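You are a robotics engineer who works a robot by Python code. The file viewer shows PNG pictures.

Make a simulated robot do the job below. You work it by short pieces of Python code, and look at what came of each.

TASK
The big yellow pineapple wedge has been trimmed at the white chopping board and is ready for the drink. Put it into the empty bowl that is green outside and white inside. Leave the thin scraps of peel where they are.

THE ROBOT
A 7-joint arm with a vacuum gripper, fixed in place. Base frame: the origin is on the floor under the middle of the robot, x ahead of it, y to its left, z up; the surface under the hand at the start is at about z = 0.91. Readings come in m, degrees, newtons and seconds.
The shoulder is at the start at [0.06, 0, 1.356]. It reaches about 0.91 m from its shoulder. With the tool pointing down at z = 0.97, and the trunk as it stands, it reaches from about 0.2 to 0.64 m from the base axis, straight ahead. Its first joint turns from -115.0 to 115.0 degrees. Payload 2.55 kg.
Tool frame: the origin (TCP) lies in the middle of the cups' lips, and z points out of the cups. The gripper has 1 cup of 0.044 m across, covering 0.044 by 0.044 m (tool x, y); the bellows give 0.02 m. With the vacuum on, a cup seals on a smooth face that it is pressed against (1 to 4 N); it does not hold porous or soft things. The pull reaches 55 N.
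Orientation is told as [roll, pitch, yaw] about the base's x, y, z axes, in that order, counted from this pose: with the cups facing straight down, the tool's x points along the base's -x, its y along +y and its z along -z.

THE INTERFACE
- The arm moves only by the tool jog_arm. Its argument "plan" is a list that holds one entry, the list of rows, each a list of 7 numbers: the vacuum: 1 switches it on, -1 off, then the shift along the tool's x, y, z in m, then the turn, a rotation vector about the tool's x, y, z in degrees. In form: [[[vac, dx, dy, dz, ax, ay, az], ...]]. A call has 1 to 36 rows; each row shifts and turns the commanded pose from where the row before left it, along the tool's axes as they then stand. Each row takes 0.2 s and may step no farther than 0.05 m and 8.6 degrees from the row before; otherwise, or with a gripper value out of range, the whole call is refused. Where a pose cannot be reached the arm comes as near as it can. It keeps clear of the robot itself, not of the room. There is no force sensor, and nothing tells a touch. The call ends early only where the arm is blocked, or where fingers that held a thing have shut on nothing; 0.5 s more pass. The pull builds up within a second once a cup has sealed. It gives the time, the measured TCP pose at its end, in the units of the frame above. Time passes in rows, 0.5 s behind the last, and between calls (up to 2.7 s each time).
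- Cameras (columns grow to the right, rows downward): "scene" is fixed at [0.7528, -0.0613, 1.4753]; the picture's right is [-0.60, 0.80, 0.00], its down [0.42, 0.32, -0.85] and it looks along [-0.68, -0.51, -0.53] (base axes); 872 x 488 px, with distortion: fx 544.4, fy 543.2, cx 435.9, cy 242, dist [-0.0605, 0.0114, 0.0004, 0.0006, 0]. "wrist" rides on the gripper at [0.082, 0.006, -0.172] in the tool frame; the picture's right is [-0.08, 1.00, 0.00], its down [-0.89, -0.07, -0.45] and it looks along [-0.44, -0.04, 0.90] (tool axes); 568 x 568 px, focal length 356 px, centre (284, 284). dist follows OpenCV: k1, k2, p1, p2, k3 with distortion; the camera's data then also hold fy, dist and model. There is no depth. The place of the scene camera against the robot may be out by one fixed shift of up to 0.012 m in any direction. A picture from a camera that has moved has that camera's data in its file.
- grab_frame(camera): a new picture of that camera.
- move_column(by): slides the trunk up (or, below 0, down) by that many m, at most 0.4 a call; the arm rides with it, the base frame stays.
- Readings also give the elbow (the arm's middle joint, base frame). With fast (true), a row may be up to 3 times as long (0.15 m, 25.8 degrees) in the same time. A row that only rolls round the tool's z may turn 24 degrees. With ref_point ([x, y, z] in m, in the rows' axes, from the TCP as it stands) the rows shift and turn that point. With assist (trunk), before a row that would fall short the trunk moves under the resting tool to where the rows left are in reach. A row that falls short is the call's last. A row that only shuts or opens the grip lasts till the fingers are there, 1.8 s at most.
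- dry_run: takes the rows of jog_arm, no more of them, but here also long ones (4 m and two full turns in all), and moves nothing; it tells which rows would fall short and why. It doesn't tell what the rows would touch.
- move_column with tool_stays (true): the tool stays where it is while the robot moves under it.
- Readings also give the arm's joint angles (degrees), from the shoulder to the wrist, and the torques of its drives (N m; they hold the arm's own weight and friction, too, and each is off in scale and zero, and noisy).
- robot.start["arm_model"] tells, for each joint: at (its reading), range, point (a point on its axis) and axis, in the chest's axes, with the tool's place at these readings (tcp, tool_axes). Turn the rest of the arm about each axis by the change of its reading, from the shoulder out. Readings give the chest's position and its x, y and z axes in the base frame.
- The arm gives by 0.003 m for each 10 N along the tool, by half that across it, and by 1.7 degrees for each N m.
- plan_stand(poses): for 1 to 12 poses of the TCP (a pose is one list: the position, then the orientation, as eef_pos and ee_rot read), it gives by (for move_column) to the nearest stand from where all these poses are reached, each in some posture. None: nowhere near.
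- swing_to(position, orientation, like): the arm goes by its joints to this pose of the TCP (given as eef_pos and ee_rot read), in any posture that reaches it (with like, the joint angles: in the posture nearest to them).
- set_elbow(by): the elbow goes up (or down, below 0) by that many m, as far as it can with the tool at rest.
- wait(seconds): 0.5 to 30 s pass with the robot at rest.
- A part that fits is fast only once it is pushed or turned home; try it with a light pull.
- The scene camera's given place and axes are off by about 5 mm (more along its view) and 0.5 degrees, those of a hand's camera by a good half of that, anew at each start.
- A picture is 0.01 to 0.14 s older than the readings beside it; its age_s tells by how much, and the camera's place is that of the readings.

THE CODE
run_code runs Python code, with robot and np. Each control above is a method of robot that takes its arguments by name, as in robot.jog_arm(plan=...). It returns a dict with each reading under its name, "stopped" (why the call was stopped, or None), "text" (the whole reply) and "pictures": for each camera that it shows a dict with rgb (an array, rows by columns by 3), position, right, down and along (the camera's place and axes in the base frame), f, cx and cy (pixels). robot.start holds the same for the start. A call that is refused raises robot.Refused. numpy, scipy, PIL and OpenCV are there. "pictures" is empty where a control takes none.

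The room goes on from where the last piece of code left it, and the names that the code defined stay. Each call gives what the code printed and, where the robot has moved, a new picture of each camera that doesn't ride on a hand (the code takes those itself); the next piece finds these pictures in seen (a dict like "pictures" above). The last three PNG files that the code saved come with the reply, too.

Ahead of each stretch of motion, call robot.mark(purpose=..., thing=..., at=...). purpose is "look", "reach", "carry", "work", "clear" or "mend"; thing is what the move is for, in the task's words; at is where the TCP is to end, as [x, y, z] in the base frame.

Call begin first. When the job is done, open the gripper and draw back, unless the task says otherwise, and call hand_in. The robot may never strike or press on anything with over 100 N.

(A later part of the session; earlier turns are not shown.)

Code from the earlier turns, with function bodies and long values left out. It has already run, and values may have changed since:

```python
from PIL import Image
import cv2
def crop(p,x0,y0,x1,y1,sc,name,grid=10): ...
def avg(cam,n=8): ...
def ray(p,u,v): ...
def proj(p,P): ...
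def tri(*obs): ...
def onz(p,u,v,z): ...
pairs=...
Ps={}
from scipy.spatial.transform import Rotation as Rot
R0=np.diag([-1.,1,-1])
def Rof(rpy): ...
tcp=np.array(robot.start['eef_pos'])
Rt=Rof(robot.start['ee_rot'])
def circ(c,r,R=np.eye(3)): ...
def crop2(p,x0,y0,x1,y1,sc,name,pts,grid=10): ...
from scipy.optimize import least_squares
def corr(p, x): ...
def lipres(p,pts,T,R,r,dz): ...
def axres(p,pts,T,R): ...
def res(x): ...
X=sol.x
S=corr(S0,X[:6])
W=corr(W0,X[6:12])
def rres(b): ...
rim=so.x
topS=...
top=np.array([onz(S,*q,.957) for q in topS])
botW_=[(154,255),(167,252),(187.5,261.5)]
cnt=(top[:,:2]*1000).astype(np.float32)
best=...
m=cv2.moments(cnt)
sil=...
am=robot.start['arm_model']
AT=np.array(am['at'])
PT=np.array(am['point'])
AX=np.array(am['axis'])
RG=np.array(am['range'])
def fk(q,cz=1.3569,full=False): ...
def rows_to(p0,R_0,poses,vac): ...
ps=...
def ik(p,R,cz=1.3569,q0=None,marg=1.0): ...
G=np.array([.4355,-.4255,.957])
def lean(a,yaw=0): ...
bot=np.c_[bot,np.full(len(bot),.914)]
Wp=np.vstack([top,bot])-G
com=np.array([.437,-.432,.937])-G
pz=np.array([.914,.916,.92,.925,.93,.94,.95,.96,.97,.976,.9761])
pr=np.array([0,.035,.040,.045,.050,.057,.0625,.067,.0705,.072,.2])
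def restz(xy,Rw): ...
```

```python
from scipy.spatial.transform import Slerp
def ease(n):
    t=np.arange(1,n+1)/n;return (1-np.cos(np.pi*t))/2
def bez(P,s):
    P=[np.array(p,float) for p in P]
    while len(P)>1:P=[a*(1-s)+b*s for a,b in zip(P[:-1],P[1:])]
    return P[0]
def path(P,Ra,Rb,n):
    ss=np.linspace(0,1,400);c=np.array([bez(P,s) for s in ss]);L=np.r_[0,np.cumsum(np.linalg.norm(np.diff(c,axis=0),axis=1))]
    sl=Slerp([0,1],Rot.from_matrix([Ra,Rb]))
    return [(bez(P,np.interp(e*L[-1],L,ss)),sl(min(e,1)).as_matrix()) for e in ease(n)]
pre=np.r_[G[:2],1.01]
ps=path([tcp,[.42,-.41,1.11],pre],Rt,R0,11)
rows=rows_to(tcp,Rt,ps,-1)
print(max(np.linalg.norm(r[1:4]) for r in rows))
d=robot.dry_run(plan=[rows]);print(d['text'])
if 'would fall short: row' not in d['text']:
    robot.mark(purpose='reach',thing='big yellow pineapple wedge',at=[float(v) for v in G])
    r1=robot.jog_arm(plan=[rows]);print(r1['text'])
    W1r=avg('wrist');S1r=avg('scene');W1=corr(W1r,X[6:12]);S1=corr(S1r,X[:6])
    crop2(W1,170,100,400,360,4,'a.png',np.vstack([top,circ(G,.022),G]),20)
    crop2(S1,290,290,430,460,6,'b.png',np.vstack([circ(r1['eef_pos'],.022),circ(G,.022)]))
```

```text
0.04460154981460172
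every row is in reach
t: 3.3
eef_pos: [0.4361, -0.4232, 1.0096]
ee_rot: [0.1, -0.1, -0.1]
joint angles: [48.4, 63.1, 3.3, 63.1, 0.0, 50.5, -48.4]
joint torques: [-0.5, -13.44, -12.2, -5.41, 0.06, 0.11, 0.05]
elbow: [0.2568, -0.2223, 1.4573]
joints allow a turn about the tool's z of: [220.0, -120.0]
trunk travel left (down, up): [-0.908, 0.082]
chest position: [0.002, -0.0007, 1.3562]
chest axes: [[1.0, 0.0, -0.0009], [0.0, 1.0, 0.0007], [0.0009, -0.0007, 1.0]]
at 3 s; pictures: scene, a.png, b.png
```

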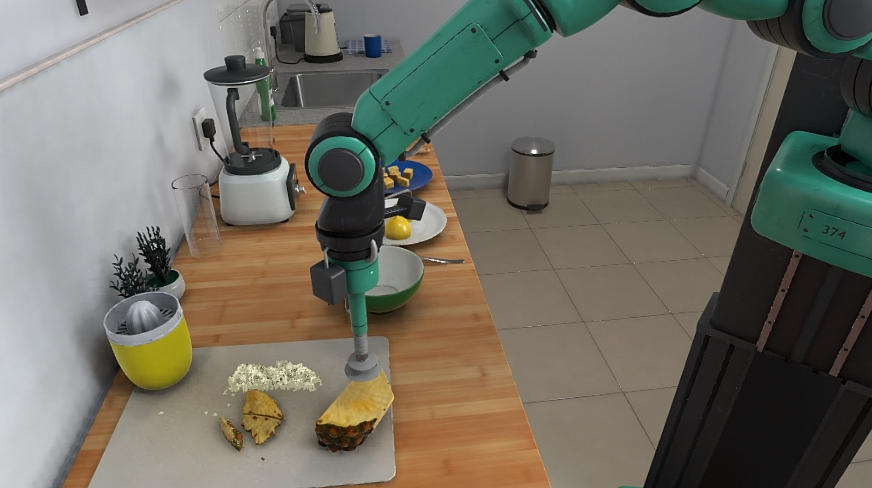

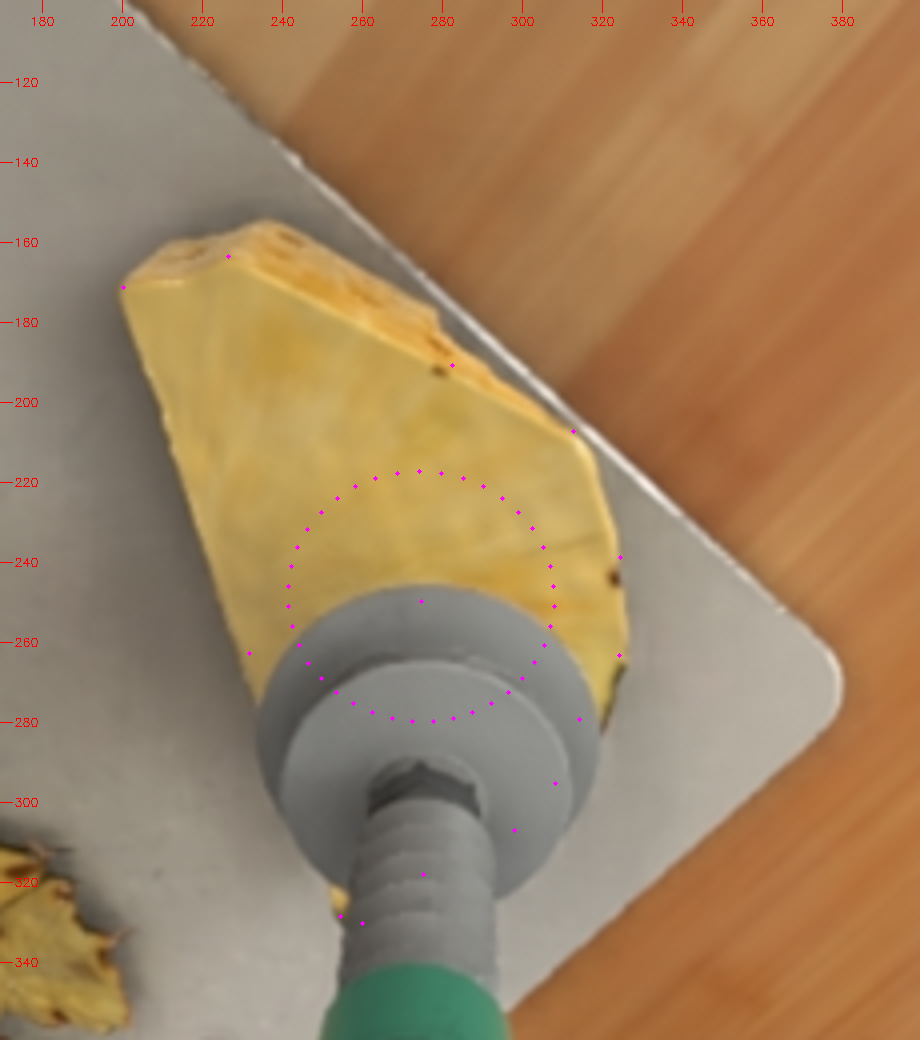

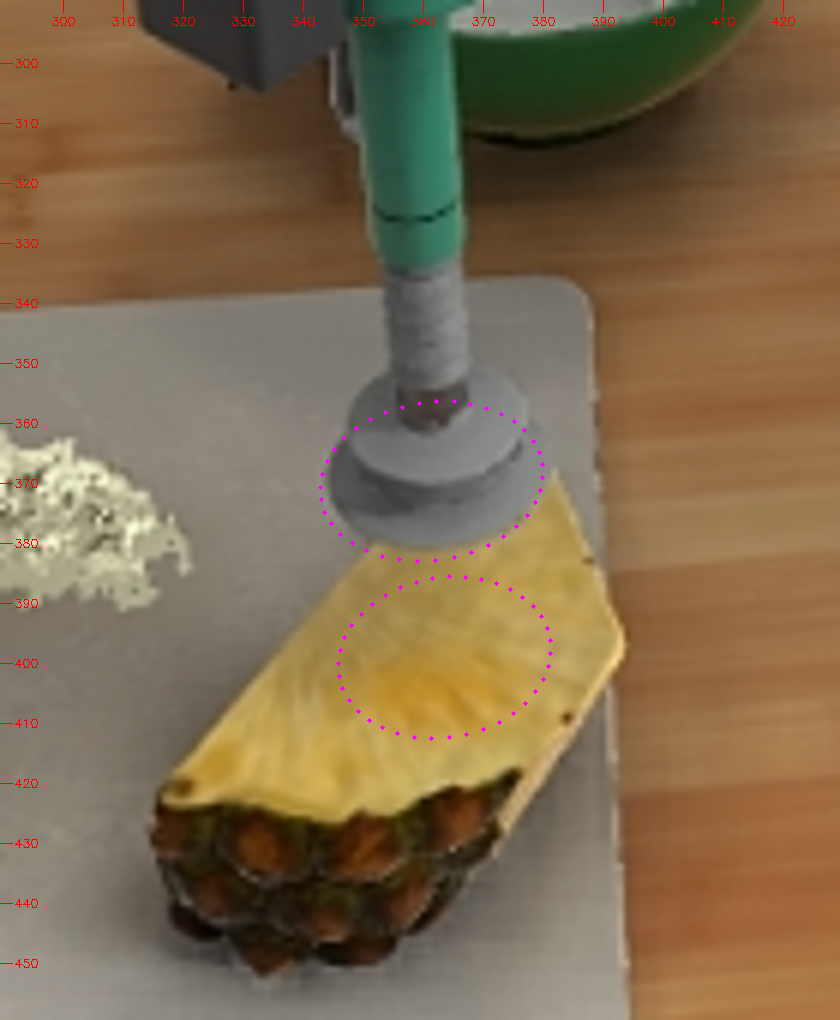

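```python
p1=np.array(r1['eef_pos']);gp=np.array([.4358,-.425,.949])
ps=path([p1,gp],R0,R0,6)
rows=rows_to(p1,R0,ps,1)
for r in rows[:2]:r[0]=-1
rows+= [[1,0,0,0,0,0,0]]*2
robot.mark(purpose='reach',thing='big yellow pineapple wedge',at=[float(v) for v in gp])
r2=robot.jog_arm(plan=[rows]);print(r2['text'])
W2r=avg('wrist');S2r=avg('scene');W2=corr(W2r,X[6:12]);S2=corr(S2r,X[:6])
crop2(W2,170,140,400,400,4,'a.png',np.vstack([top,circ(G,.022),G]),20)
crop2(S2,290,290,430,460,6,'b.png',np.vstack([circ(G,.022)]))
```

```text
t: 5.1
eef_pos: [0.4328, -0.4273, 0.9552]
ee_rot: [0.2, -0.2, -0.1]
joint angles: [48.9, 72.5, 3.2, 55.6, 0.2, 49.0, -49.1]
joint torques: [-0.56, 11.16, 14.54, 9.67, 0.02, -0.51, 0.07]
elbow: [0.2621, -0.2381, 1.4078]
joints allow a turn about the tool's z of: [220.0, -120.0]
trunk travel left (down, up): [-0.908, 0.082]
chest position: [-0.0039, 0.0034, 1.3556]
chest axes: [[1.0, 0.0, 0.0029], [0.0, 1.0, -0.0029], [-0.0029, 0.0029, 1.0]]
at 5 s; pictures: scene, a.png, b.png
```

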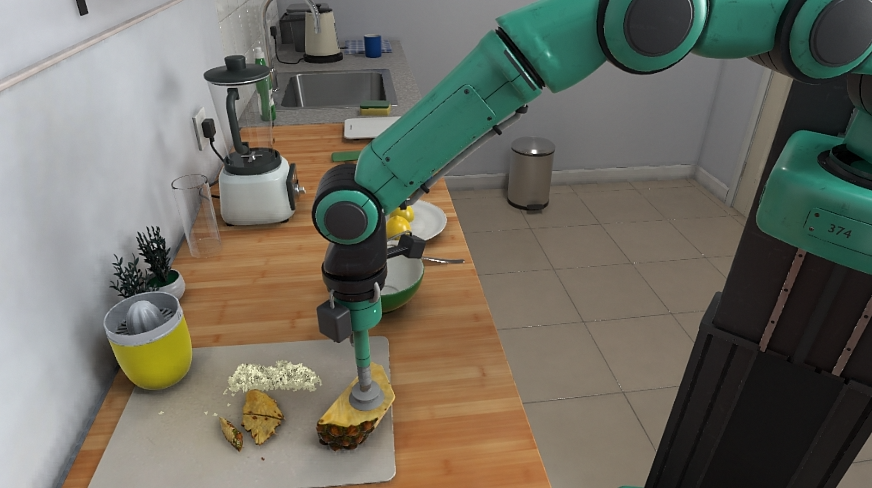

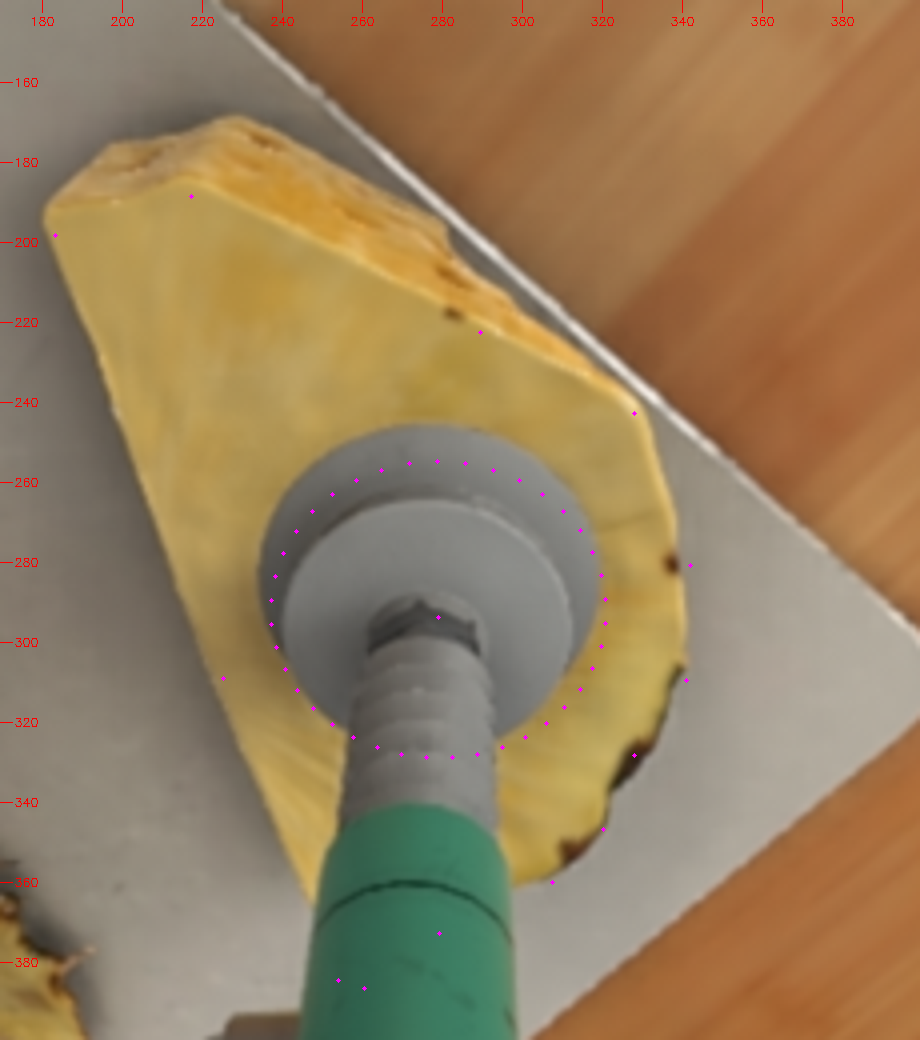

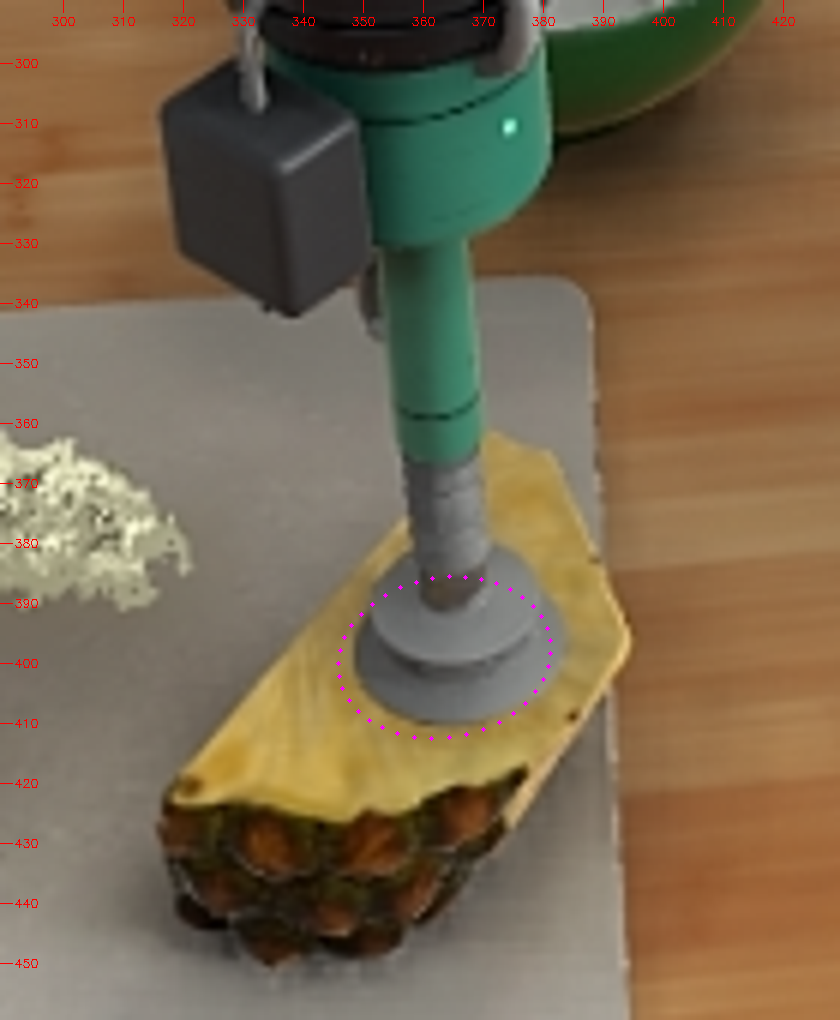

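```python
up=np.array([.428,-.431,1.035])
ps=path([gp,gp+[0,0,.05],up],R0,R0,6)
rows=rows_to(gp,R0,ps,1)
robot.mark(purpose='carry',thing='big yellow pineapple wedge',at=[.224,-.563,.984])
r3=robot.jog_arm(plan=[rows]);print(r3['text'])
W3r=avg('wrist');S3r=avg('scene');W3=corr(W3r,X[6:12]);S3=corr(S3r,X[:6])
crop(W3,160,140,380,400,4,'a.png',20)
crop(S3,295,290,415,430,8,'b.png')
Image.fromarray(W3['rgb']).save('c.png')
```

```text
t: 7.5
eef_pos: [0.4265, -0.4318, 1.0359]
ee_rot: [0.1, -0.1, -0.1]
joint angles: [49.6, 61.4, 2.9, 62.1, 0.0, 53.8, -49.6]
joint torques: [-0.87, 8.03, 12.37, 9.17, 0.15, -0.03, 0.05]
elbow: [0.2492, -0.2224, 1.4661]
joints allow a turn about the tool's z of: [220.0, -120.0]
trunk travel left (down, up): [-0.908, 0.082]
chest position: [-0.0036, 0.0027, 1.3557]
chest axes: [[1.0, 0.0, 0.0021], [0.0, 1.0, -0.0021], [-0.0021, 0.0021, 1.0]]
at 7 s; pictures: scene, a.png, b.png, c.png
```

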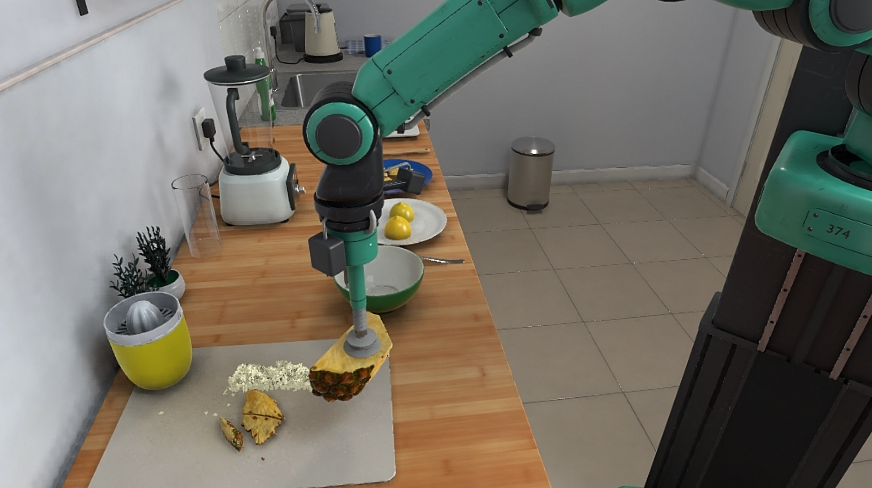

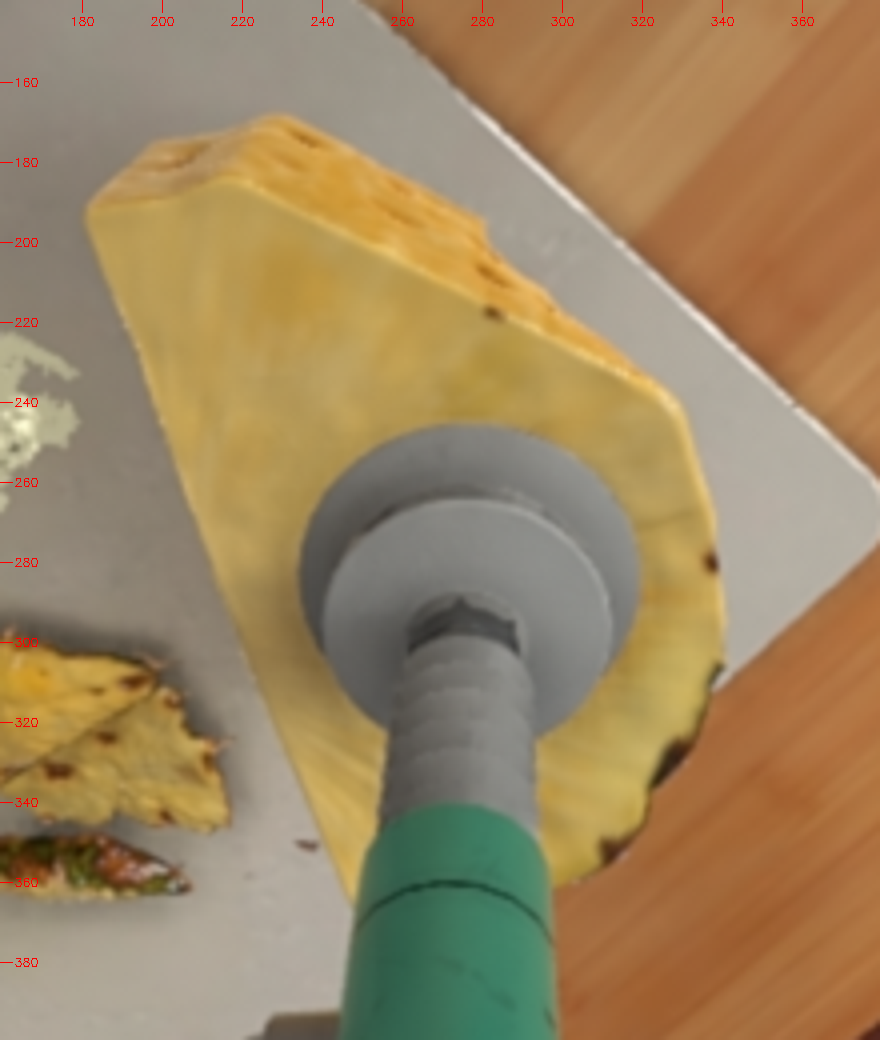

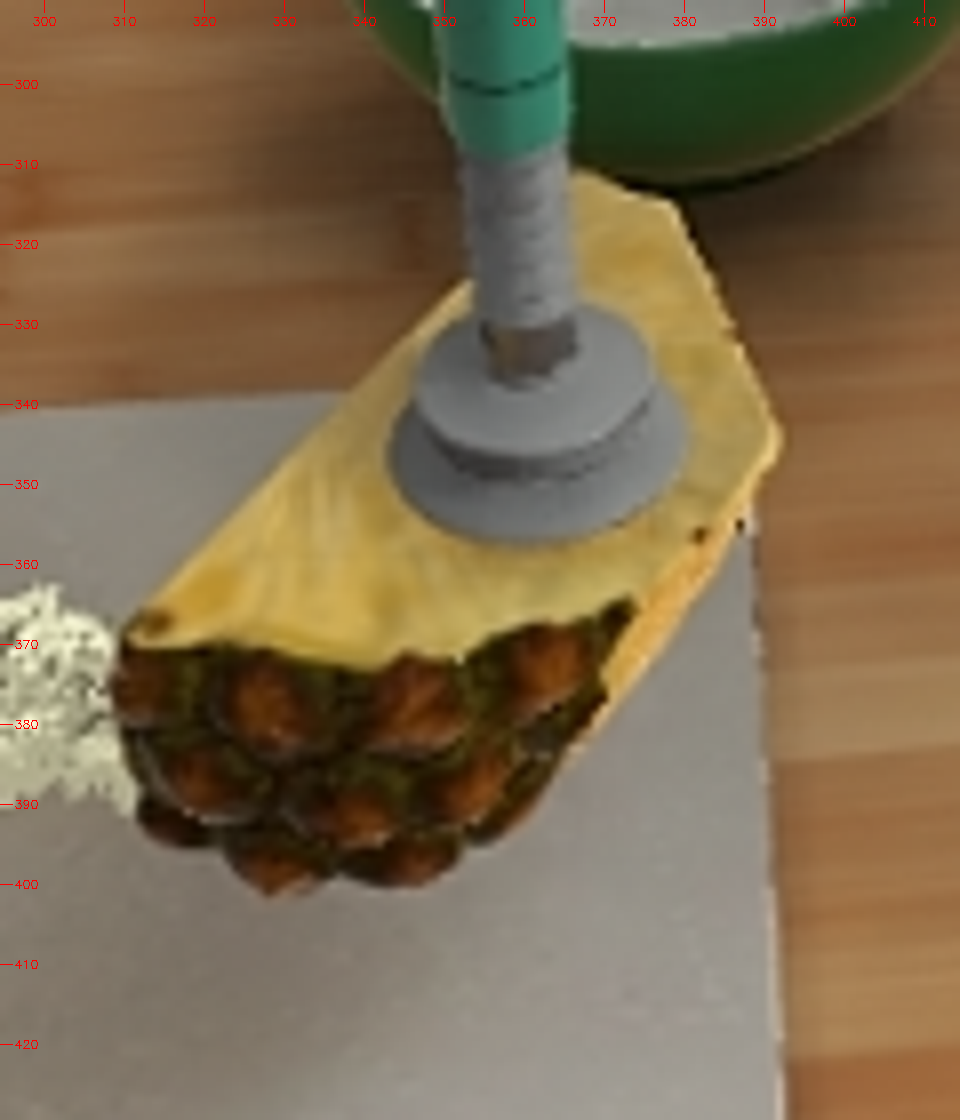

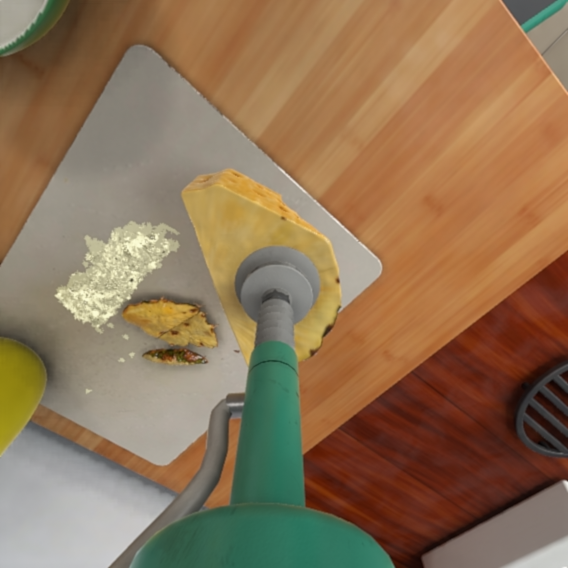

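```python
p3=np.array(r3['eef_pos']);R3=Rof(r3['ee_rot'])
pr3={'tip':((366.5,310.5),(181,192)),'c2':((378.3,314.5),(217,184)),'speck1':((385.8,331),(282.5,217.5)),'c3':((392.3,344),(329,240)),'speck2':((382,356.3),(337.2,280.2)),'notch':((346,371),(311,351))}
for k,(a,b) in pr3.items():
    P,r=tri((S3,*a),(W3,*b));print(k,P-p3,r[0],onz(W3,*b,p3[2])-p3,Ps[k]-G)
for a,b in [((154,255),(212,159.5)),((167,252),(237,154)),((187.5,261.5),(278.5,177.5))]:
    print(tri((W,*a),(W1,*b)),onz(W1,*b,.913))
for k,b in {'speck1':(279.3,192),'speck2':(323,244),'tip':(199.5,171)}.items():
    print(k,tri((W,*pairs[k][1]),(W1,*b))[0],tri((S,*pairs[k][0]),(W1,*b))[0])
print('seed',tri((S,*pairs['seed'][0]),(W3,236.3,350.7)))
```

```text
tip [-0.0512 -0.0386  0.0013] [-0.0001  0.0001 -0.    ] [-0.0511 -0.0389  0.    ] [-0.0545 -0.0406 -0.0014]
c2 [-0.0538 -0.0209  0.002 ] [ 0.0001 -0.0002  0.0001] [-0.0534 -0.0215  0.    ] [-0.0566 -0.023   0.0001]
speck1 [-0.0359  0.0078  0.0021] [ 0.0002 -0.0003  0.0001] [-0.0351  0.0075  0.    ] [-0.0384  0.0056 -0.0004]
c3 [-0.023   0.0297  0.0025] [ 0.0003 -0.0004  0.0001] [-0.0218  0.0296  0.    ] [-0.0261  0.0266  0.0002]
speck2 [-0.0005  0.0336  0.0019] [ 0.0003 -0.0005  0.0001] [0.0008 0.0334 0.    ] [-0.0031  0.0315  0.0005]
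notch [0.0424 0.0182 0.0031] [ 0.0005 -0.0008  0.0003] [0.0455 0.0176 0.    ] [0.0405 0.0168 0.0018]
(array([ 0.3796, -0.4647,  0.9209]), [array([ 0.0003,  0.0003, -0.    ]), array([-0.0003, -0.0003,  0.    ])]) [ 0.3807 -0.4659  0.913 ]
(array([ 0.3783, -0.4475,  0.9152]), [array([ 0.,  0., -0.]), array([-0., -0.,  0.])]) [ 0.3785 -0.4478  0.913 ]
(array([ 0.3959, -0.4205,  0.9153]), [array([0.0006, 0.0004, 0.0001]), array([-0.0006, -0.0004, -0.0001])]) [ 0.3969 -0.4201  0.913 ]
speck1 [ 0.3978 -0.4196  0.956 ] [ 0.3979 -0.4193  0.9578]
speck2 [ 0.4333 -0.3939  0.9569] [ 0.4332 -0.3936  0.9587]
tip [ 0.3821 -0.4669  0.9528] [ 0.3817 -0.4657  0.9566]
seed (array([ 0.5552, -0.4833,  0.9176]), [array([ 0.0002, -0.0003,  0.0002]), array([-0.0002,  0.0003, -0.0002])])
at 7 s; pictures: none, as the robot has not moved
```

```python
off=np.array([.003,.002,.0005])
Wp=np.vstack([top,bot])-G+off; com=np.array([.437,-.432,.937])-G+off
for a in (15,20,25,30,35,40):
    Rw=lean(a,6)@R0.T
    print('lean',a)
    for y in np.arange(.018,.040,.003):
        z,x=min((restz((x,y),Rw)[0],x) for x in np.arange(-.025,.01,.0005))
        h=restz((x,y),Rw)[1]
        print('  ',np.array([x,y,z]),np.where(h>h.max()-.003)[0], round(z+(Rw@com)[2],4))
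RB=lean(25,6)
hov=np.array([rim[0]-.012,rim[1]+.028,1.045])
ps=path([up,[.38,-.465,1.075],hov+[.03,.02,.035],hov],R0,RB,11)
rows=rows_to(up,R0,ps,1)
print(max(np.linalg.norm(r[1:4]) for r in rows),min((Wp@(Q@R0.T).T+q)[:,2].min() for q,Q in ps))
print(robot.dry_run(plan=[rows+rows_to(hov,RB,[(hov-[0,0,.07],RB)],1)])['text'])
```

```text
lean 15
   [-0.007   0.018   0.9836] [13 14 19 20] 0.9661
   [-0.0085  0.021   0.9828] [13 14 19] 0.9653
   [-0.01    0.024   0.9831] [13 14 19] 0.9656
   [-0.0105  0.027   0.9838] [14 19] 0.9663
   [-0.0115  0.03    0.9847] [14 19] 0.9673
   [-0.0125  0.033   0.986 ] [14 18 19] 0.9685
   [-0.0135  0.036   0.9875] [14 18 19] 0.97
   [-0.015   0.039   0.9904] [14 18 19] 0.9729
lean 20
   [-0.007   0.018   0.9819] [13 14 19 20] 0.9654
   [-0.0085  0.021   0.9808] [13 14 19] 0.9642
   [-0.0095  0.024   0.9808] [13 14 19] 0.9643
   [-0.0105  0.027   0.9811] [14 19] 0.9646
   [-0.0115  0.03    0.9818] [14 19] 0.9652
   [-0.0125  0.033   0.9827] [14 18 19] 0.9662
   [-0.013   0.036   0.9847] [ 3  4 14 18 19] 0.9682
   [-0.0135  0.039   0.9874] [ 3  4  5 18 19] 0.9709
lean 25
   [-0.007   0.018   0.9803] [13 14 19 20] 0.9648
   [-0.0085  0.021   0.9788] [13 14 19] 0.9633
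   [-0.0095  0.024   0.9785] [13 14 19] 0.9631
   [-0.0105  0.027   0.9786] [14 19] 0.9631
   [-0.0115  0.03    0.9789] [14 19] 0.9634
   [-0.0125  0.033   0.9795] [14 18 19] 0.9641
   [-0.0125  0.036   0.9823] [ 3  4 18 19] 0.9669
   [-0.01    0.039   0.9902] [ 4  5 19] 0.9748
lean 30
   [-0.007   0.018   0.9786] [13 14 19 20] 0.9644
   [-0.009   0.021   0.9768] [13 14 19] 0.9626
   [-0.0095  0.024   0.9763] [13 14 19] 0.962
   [-0.0105  0.027   0.976 ] [14 19] 0.9617
   [-0.0115  0.03    0.9761] [14 19] 0.9618
   [-0.0125  0.033   0.9764] [ 3  4 14 18 19] 0.9621
   [-0.0115  0.036   0.9805] [ 3  4  5 19] 0.9662
   [-0.009   0.039   0.9877] [ 4  5 19] 0.9734
lean 35
   [-0.0075  0.018   0.976 ] [13 14 19 20] 0.9631
   [-0.009   0.021   0.9746] [13 14 19] 0.9617
   [-0.01   0.024  0.974] [13 14 19] 0.961
   [-0.0105  0.027   0.9735] [14 19] 0.9605
   [-0.0115  0.03    0.9733] [14 19] 0.9603
   [-0.0125  0.033   0.9738] [ 3  4 14 19] 0.9608
   [-0.011   0.036   0.9785] [ 3  4  5 19] 0.9655
   [-0.0085  0.039   0.9853] [ 4  5 19] 0.9723
lean 40
   [-0.008   0.018   0.9741] [13 14 19] 0.9625
   [-0.009   0.021   0.9725] [13 14 19] 0.9609
   [-0.01    0.024   0.9716] [14 19] 0.9601
   [-0.0105  0.027   0.971 ] [14 19] 0.9594
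   [-0.0115  0.03    0.9705] [14 19] 0.9589
   [-0.012   0.033   0.9719] [ 3  4 14 19] 0.9603
   [-0.01    0.036   0.9764] [ 3  4  5 19] 0.9649
   [-0.0095  0.039   0.983 ] [3 4 5] 0.9714
0.036283706165025804 0.9951329398292594
every row is in reach
at 7 s; pictures: scene
```

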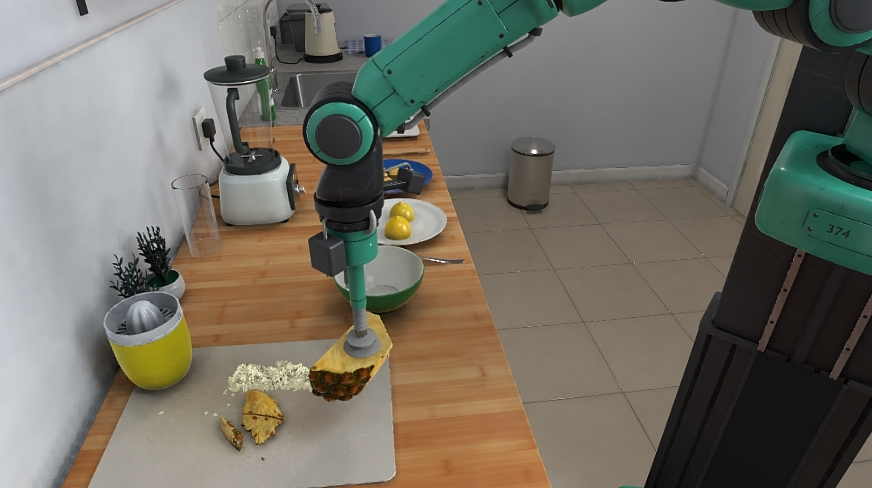

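```python
hov=np.array([rim[0]-.011,rim[1]+.030,1.043])
ps=path([up,[.38,-.465,1.075],hov+[.03,.02,.035],hov],R0,RB,11)
rows=rows_to(up,R0,ps,1)
robot.mark(purpose='carry',thing='big yellow pineapple wedge',at=[.220,-.556,.981])
r4=robot.jog_arm(plan=[rows]);print(r4['text'],hov,Rot.from_matrix(RB@R0.T).as_euler('xyz',degrees=True))
W4r=avg('wrist');S4r=avg('scene');W4=corr(W4r,X[6:12]);S4=corr(S4r,X[:6])
p4=np.array(r4['eef_pos']);R4=Rof(r4['ee_rot'])
wp=Wp@(R4@R3.T).T+p4
crop2(W4,130,110,430,410,3,'a.png',np.vstack([circ(rim[:3],rim[3]),wp]),20)
crop2(S4,315,190,455,330,7,'b.png',np.vstack([circ(rim[:3],rim[3]),wp]))
crop(W4,130,110,430,410,4,'c.png',20)
```

```text
t: 10.1
eef_pos: [0.2188, -0.5593, 1.0436]
ee_rot: [-24.9, -4.1, 7.2]
joint angles: [74.0, 43.2, 14.8, 86.0, -0.5, 11.2, -79.8]
joint torques: [-0.14, 3.16, 2.94, -0.2, 0.03, -0.38, 0.06]
elbow: [0.1304, -0.2473, 1.5219]
joints allow a turn about the tool's z of: [250.0, -90.0]
trunk travel left (down, up): [-0.908, 0.082]
chest position: [-0.0026, 0.0083, 1.3565]
chest axes: [[1.0, 0.0, 0.0024], [0.0, 1.0, -0.0055], [-0.0024, 0.0055, 1.0]] [ 0.2208 -0.5576  1.043 ] [-24.6456  -4.3323   6.9468]
at 10 s; pictures: scene, a.png, b.png, c.png
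```

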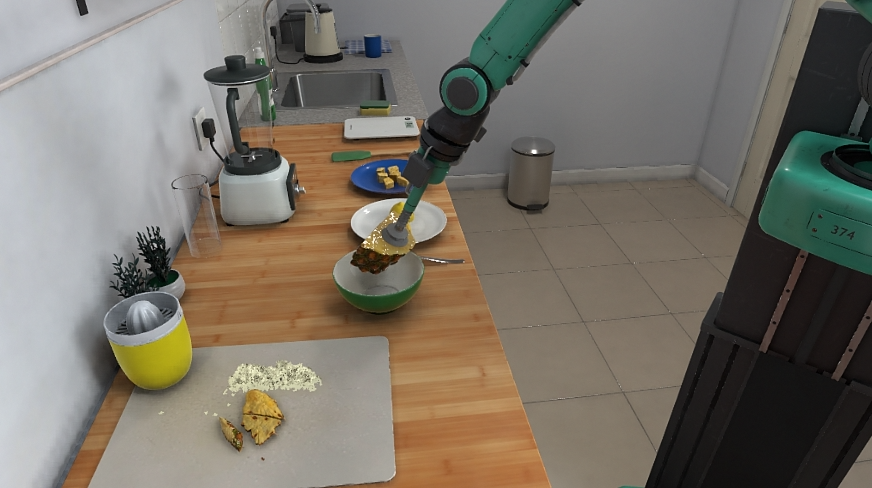

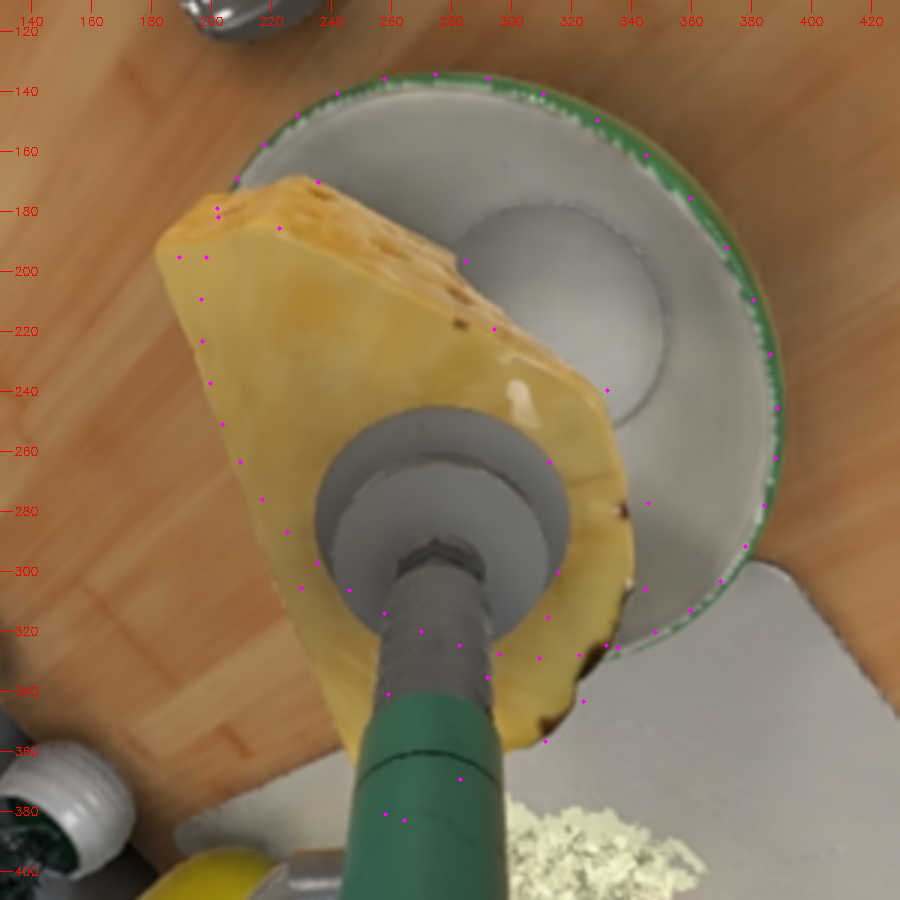

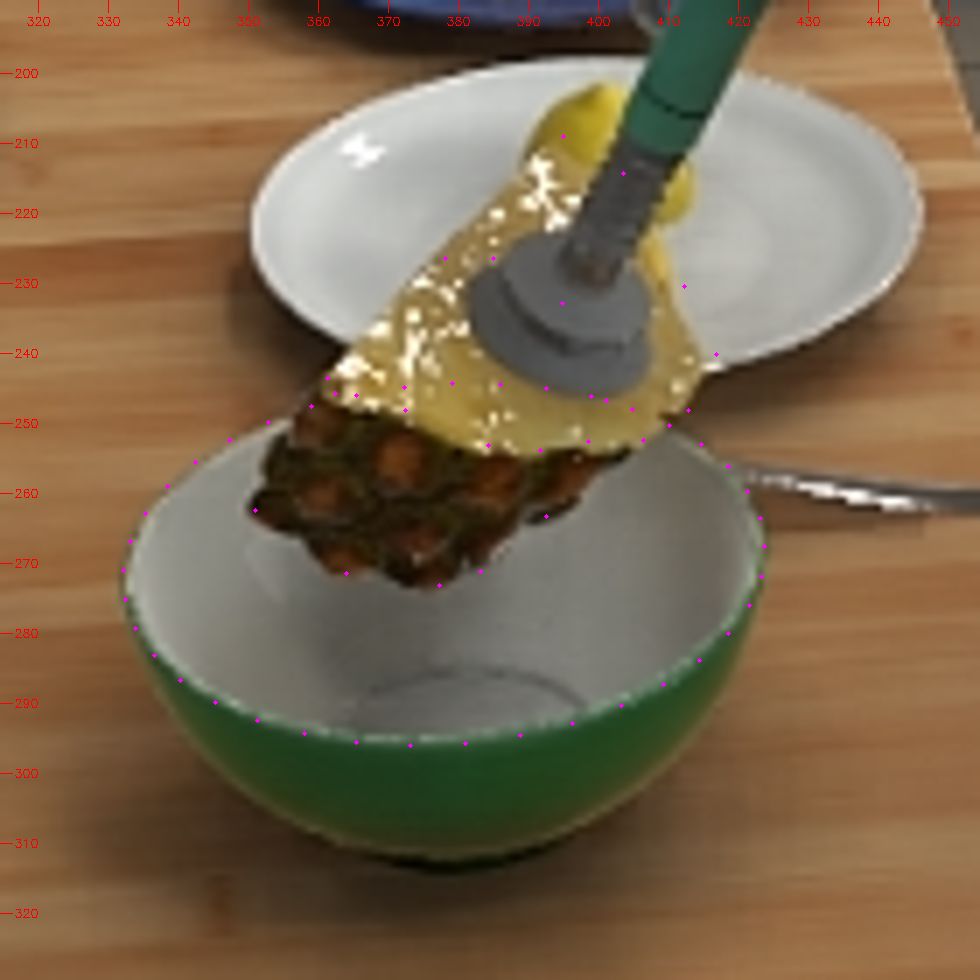

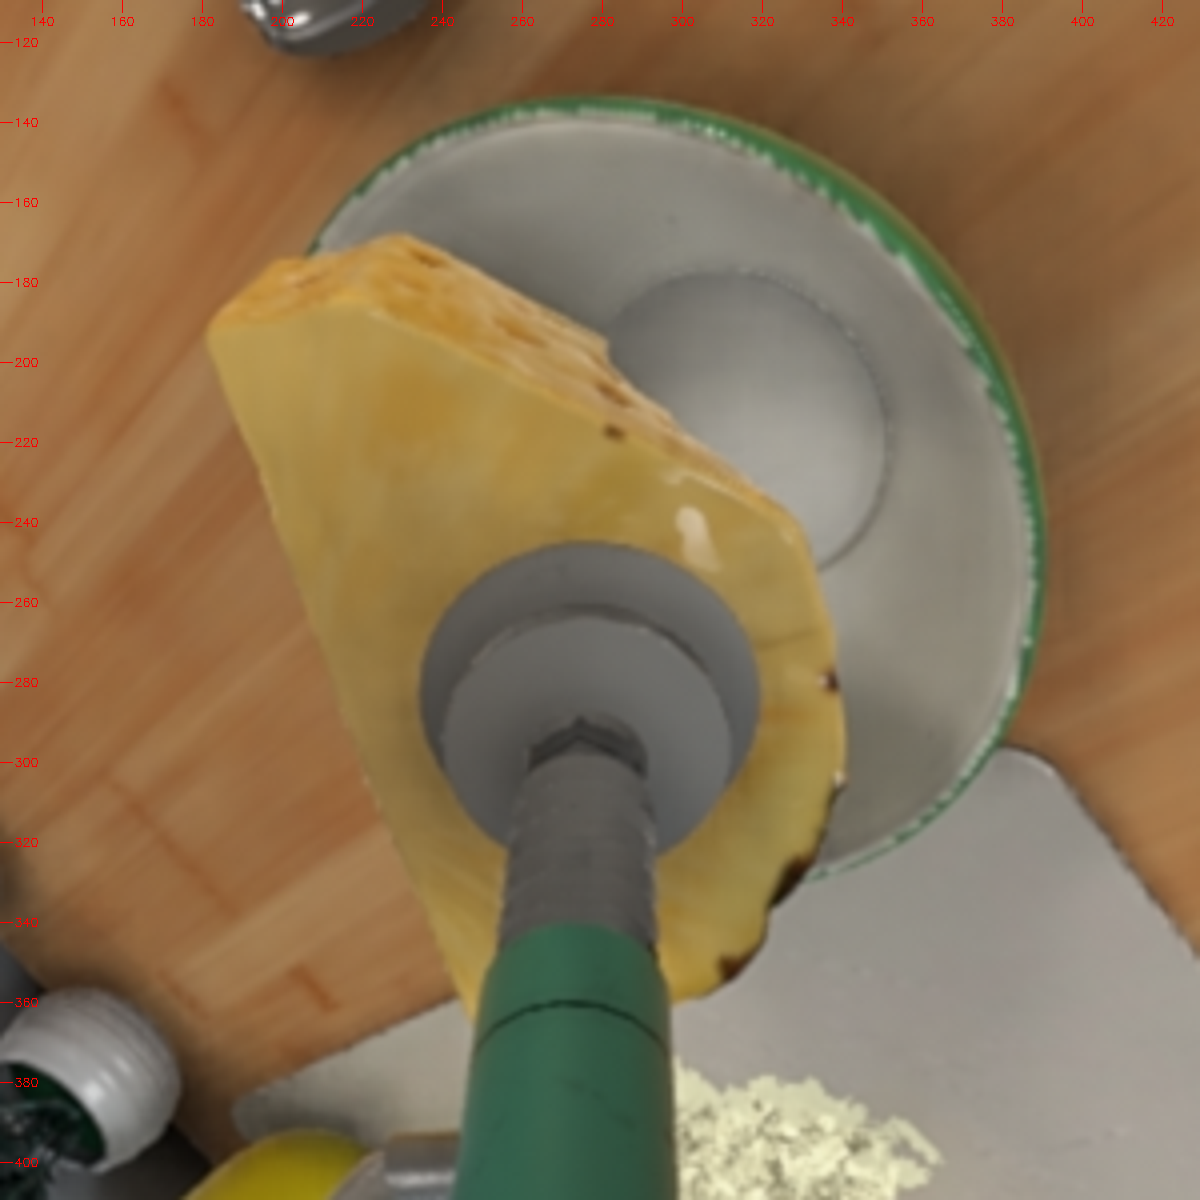

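```python
seat=np.array([.2212,-.5555,.982])
ps=path([p4,np.r_[seat[:2],1.015],seat],RB,RB,8)
rows=rows_to(p4,RB,ps,1)
robot.mark(purpose='carry',thing='big yellow pineapple wedge',at=[float(v) for v in seat])
r5=robot.jog_arm(plan=[rows]);print(r5['text'])
W5r=avg('wrist');S5r=avg('scene');W5=corr(W5r,X[6:12]);S5=corr(S5r,X[:6])
p5=np.array(r5['eef_pos']);R5=Rof(r5['ee_rot'])
crop2(W5,100,110,400,410,3,'a.png',np.vstack([circ(rim[:3],rim[3])]),20)
crop2(S5,315,200,455,330,7,'b.png',np.vstack([circ(rim[:3],rim[3])]))
```

```text
t: 11.9
eef_pos: [0.2225, -0.5565, 0.9819]
ee_rot: [-24.9, -4.1, 7.2]
joint angles: [73.5, 50.5, 17.2, 82.0, -3.5, 5.5, -76.3]
joint torques: [-0.65, 1.71, 1.13, -1.6, -0.01, -0.42, 0.07]
elbow: [0.1428, -0.2691, 1.4816]
joints allow a turn about the tool's z of: [260.0, -100.0]
trunk travel left (down, up): [-0.908, 0.082]
chest position: [-0.0026, 0.0081, 1.3565]
chest axes: [[1.0, 0.0, 0.0023], [0.0, 1.0, -0.0053], [-0.0023, 0.0053, 1.0]]
at 12 s; pictures: scene, a.png, b.png
```

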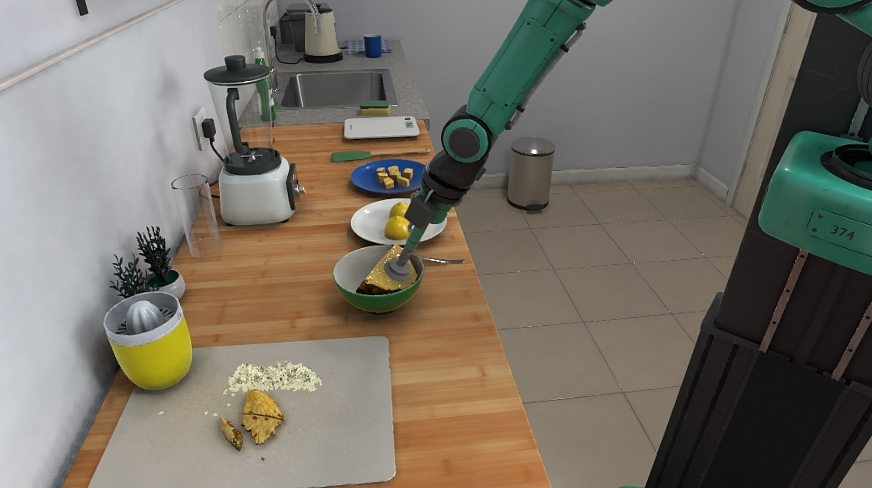

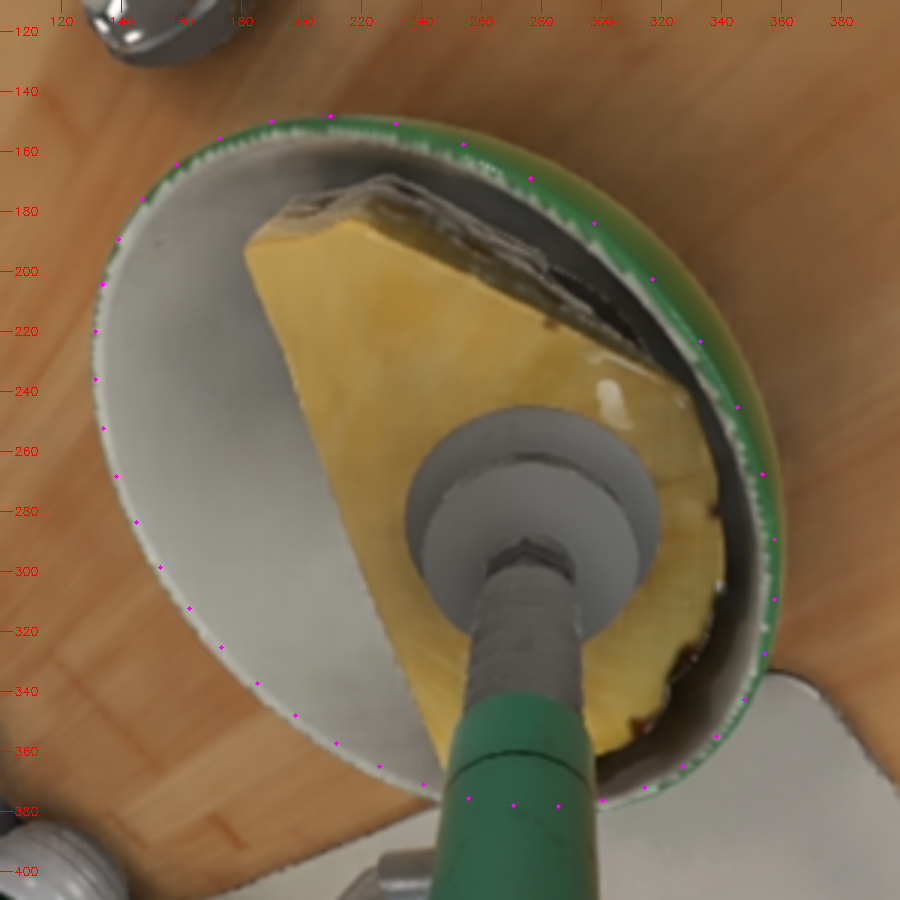

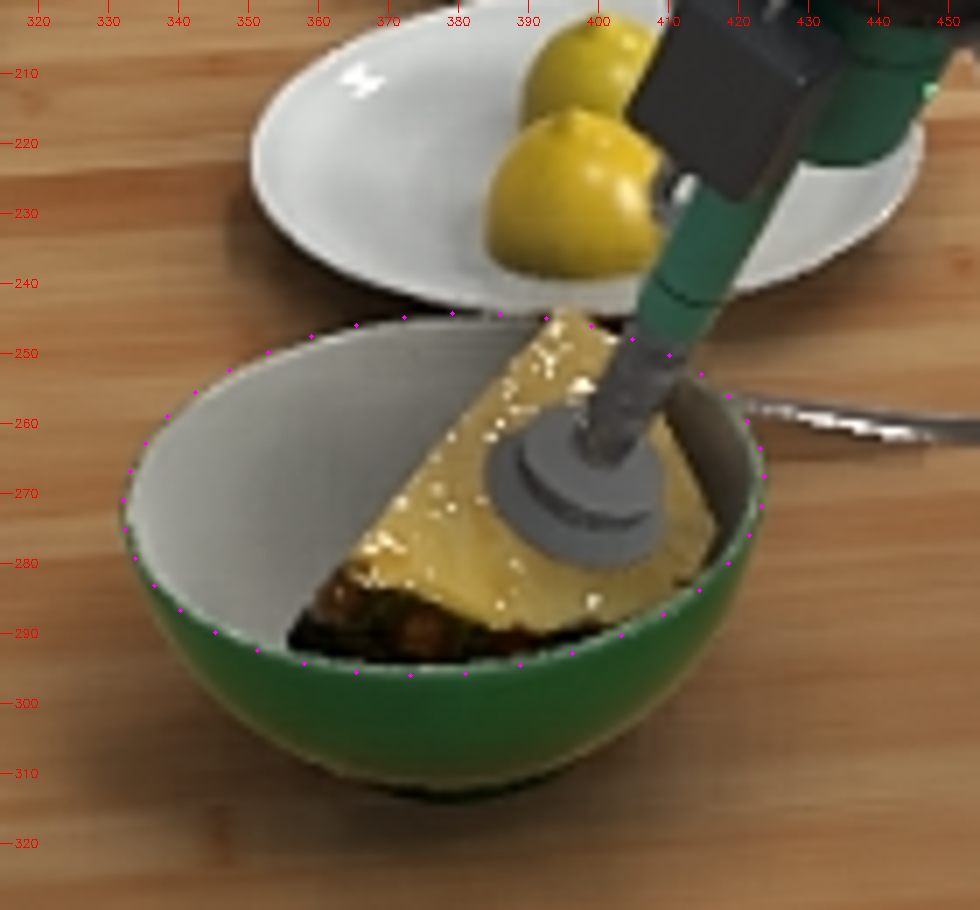

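```python
seat2=p5+[-.0003,.0003,-.0035]
rows=rows_to(p5,RB,path([p5,seat2],RB,RB,2),1)
robot.mark(purpose='carry',thing='big yellow pineapple wedge',at=[float(v) for v in seat2])
r6=robot.jog_arm(plan=[rows]);print(r6['text'])
W6r=avg('wrist');S6r=avg('scene');W6=corr(W6r,X[6:12]);S6=corr(S6r,X[:6])
p6=np.array(r6['eef_pos'])
crop2(W6,100,110,400,410,3,'a.png',np.vstack([circ(rim[:3],rim[3])]),20)
crop2(S6,315,200,455,330,7,'b.png',np.vstack([circ(rim[:3],rim[3])]))
def shift(A,B,x0,y0,x1,y1):
    g=lambda p:cv2.cvtColor(p['rgb'][y0:y1,x0:x1],cv2.COLOR_RGB2GRAY).astype(np.float32)
    return cv2.findTransformECC(g(A),g(B),np.eye(2,3,dtype=np.float32),cv2.MOTION_TRANSLATION)[1][:,2]
print(shift(S4,S5,326,255,350,300),shift(S5,S6,326,255,350,300))
```

```text
t: 12.7
eef_pos: [0.2222, -0.5565, 0.9806]
ee_rot: [-25.0, -4.2, 7.1]
joint angles: [73.4, 51.0, 17.3, 81.7, -3.4, 5.0, -76.2]
joint torques: [-1.95, 2.64, 1.81, -1.29, 0.02, -0.19, 0.03]
elbow: [0.1393, -0.2696, 1.4821]
joints allow a turn about the tool's z of: [260.0, -100.0]
trunk travel left (down, up): [-0.908, 0.082]
chest position: [-0.0037, 0.0062, 1.3566]
chest axes: [[1.0, -0.0001, 0.0028], [0.0002, 1.0, -0.0056], [-0.0028, 0.0056, 1.0]]
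[0.029  0.1565] [-0.236   0.7512]
at 13 s; pictures: scene, a.png, b.png
```

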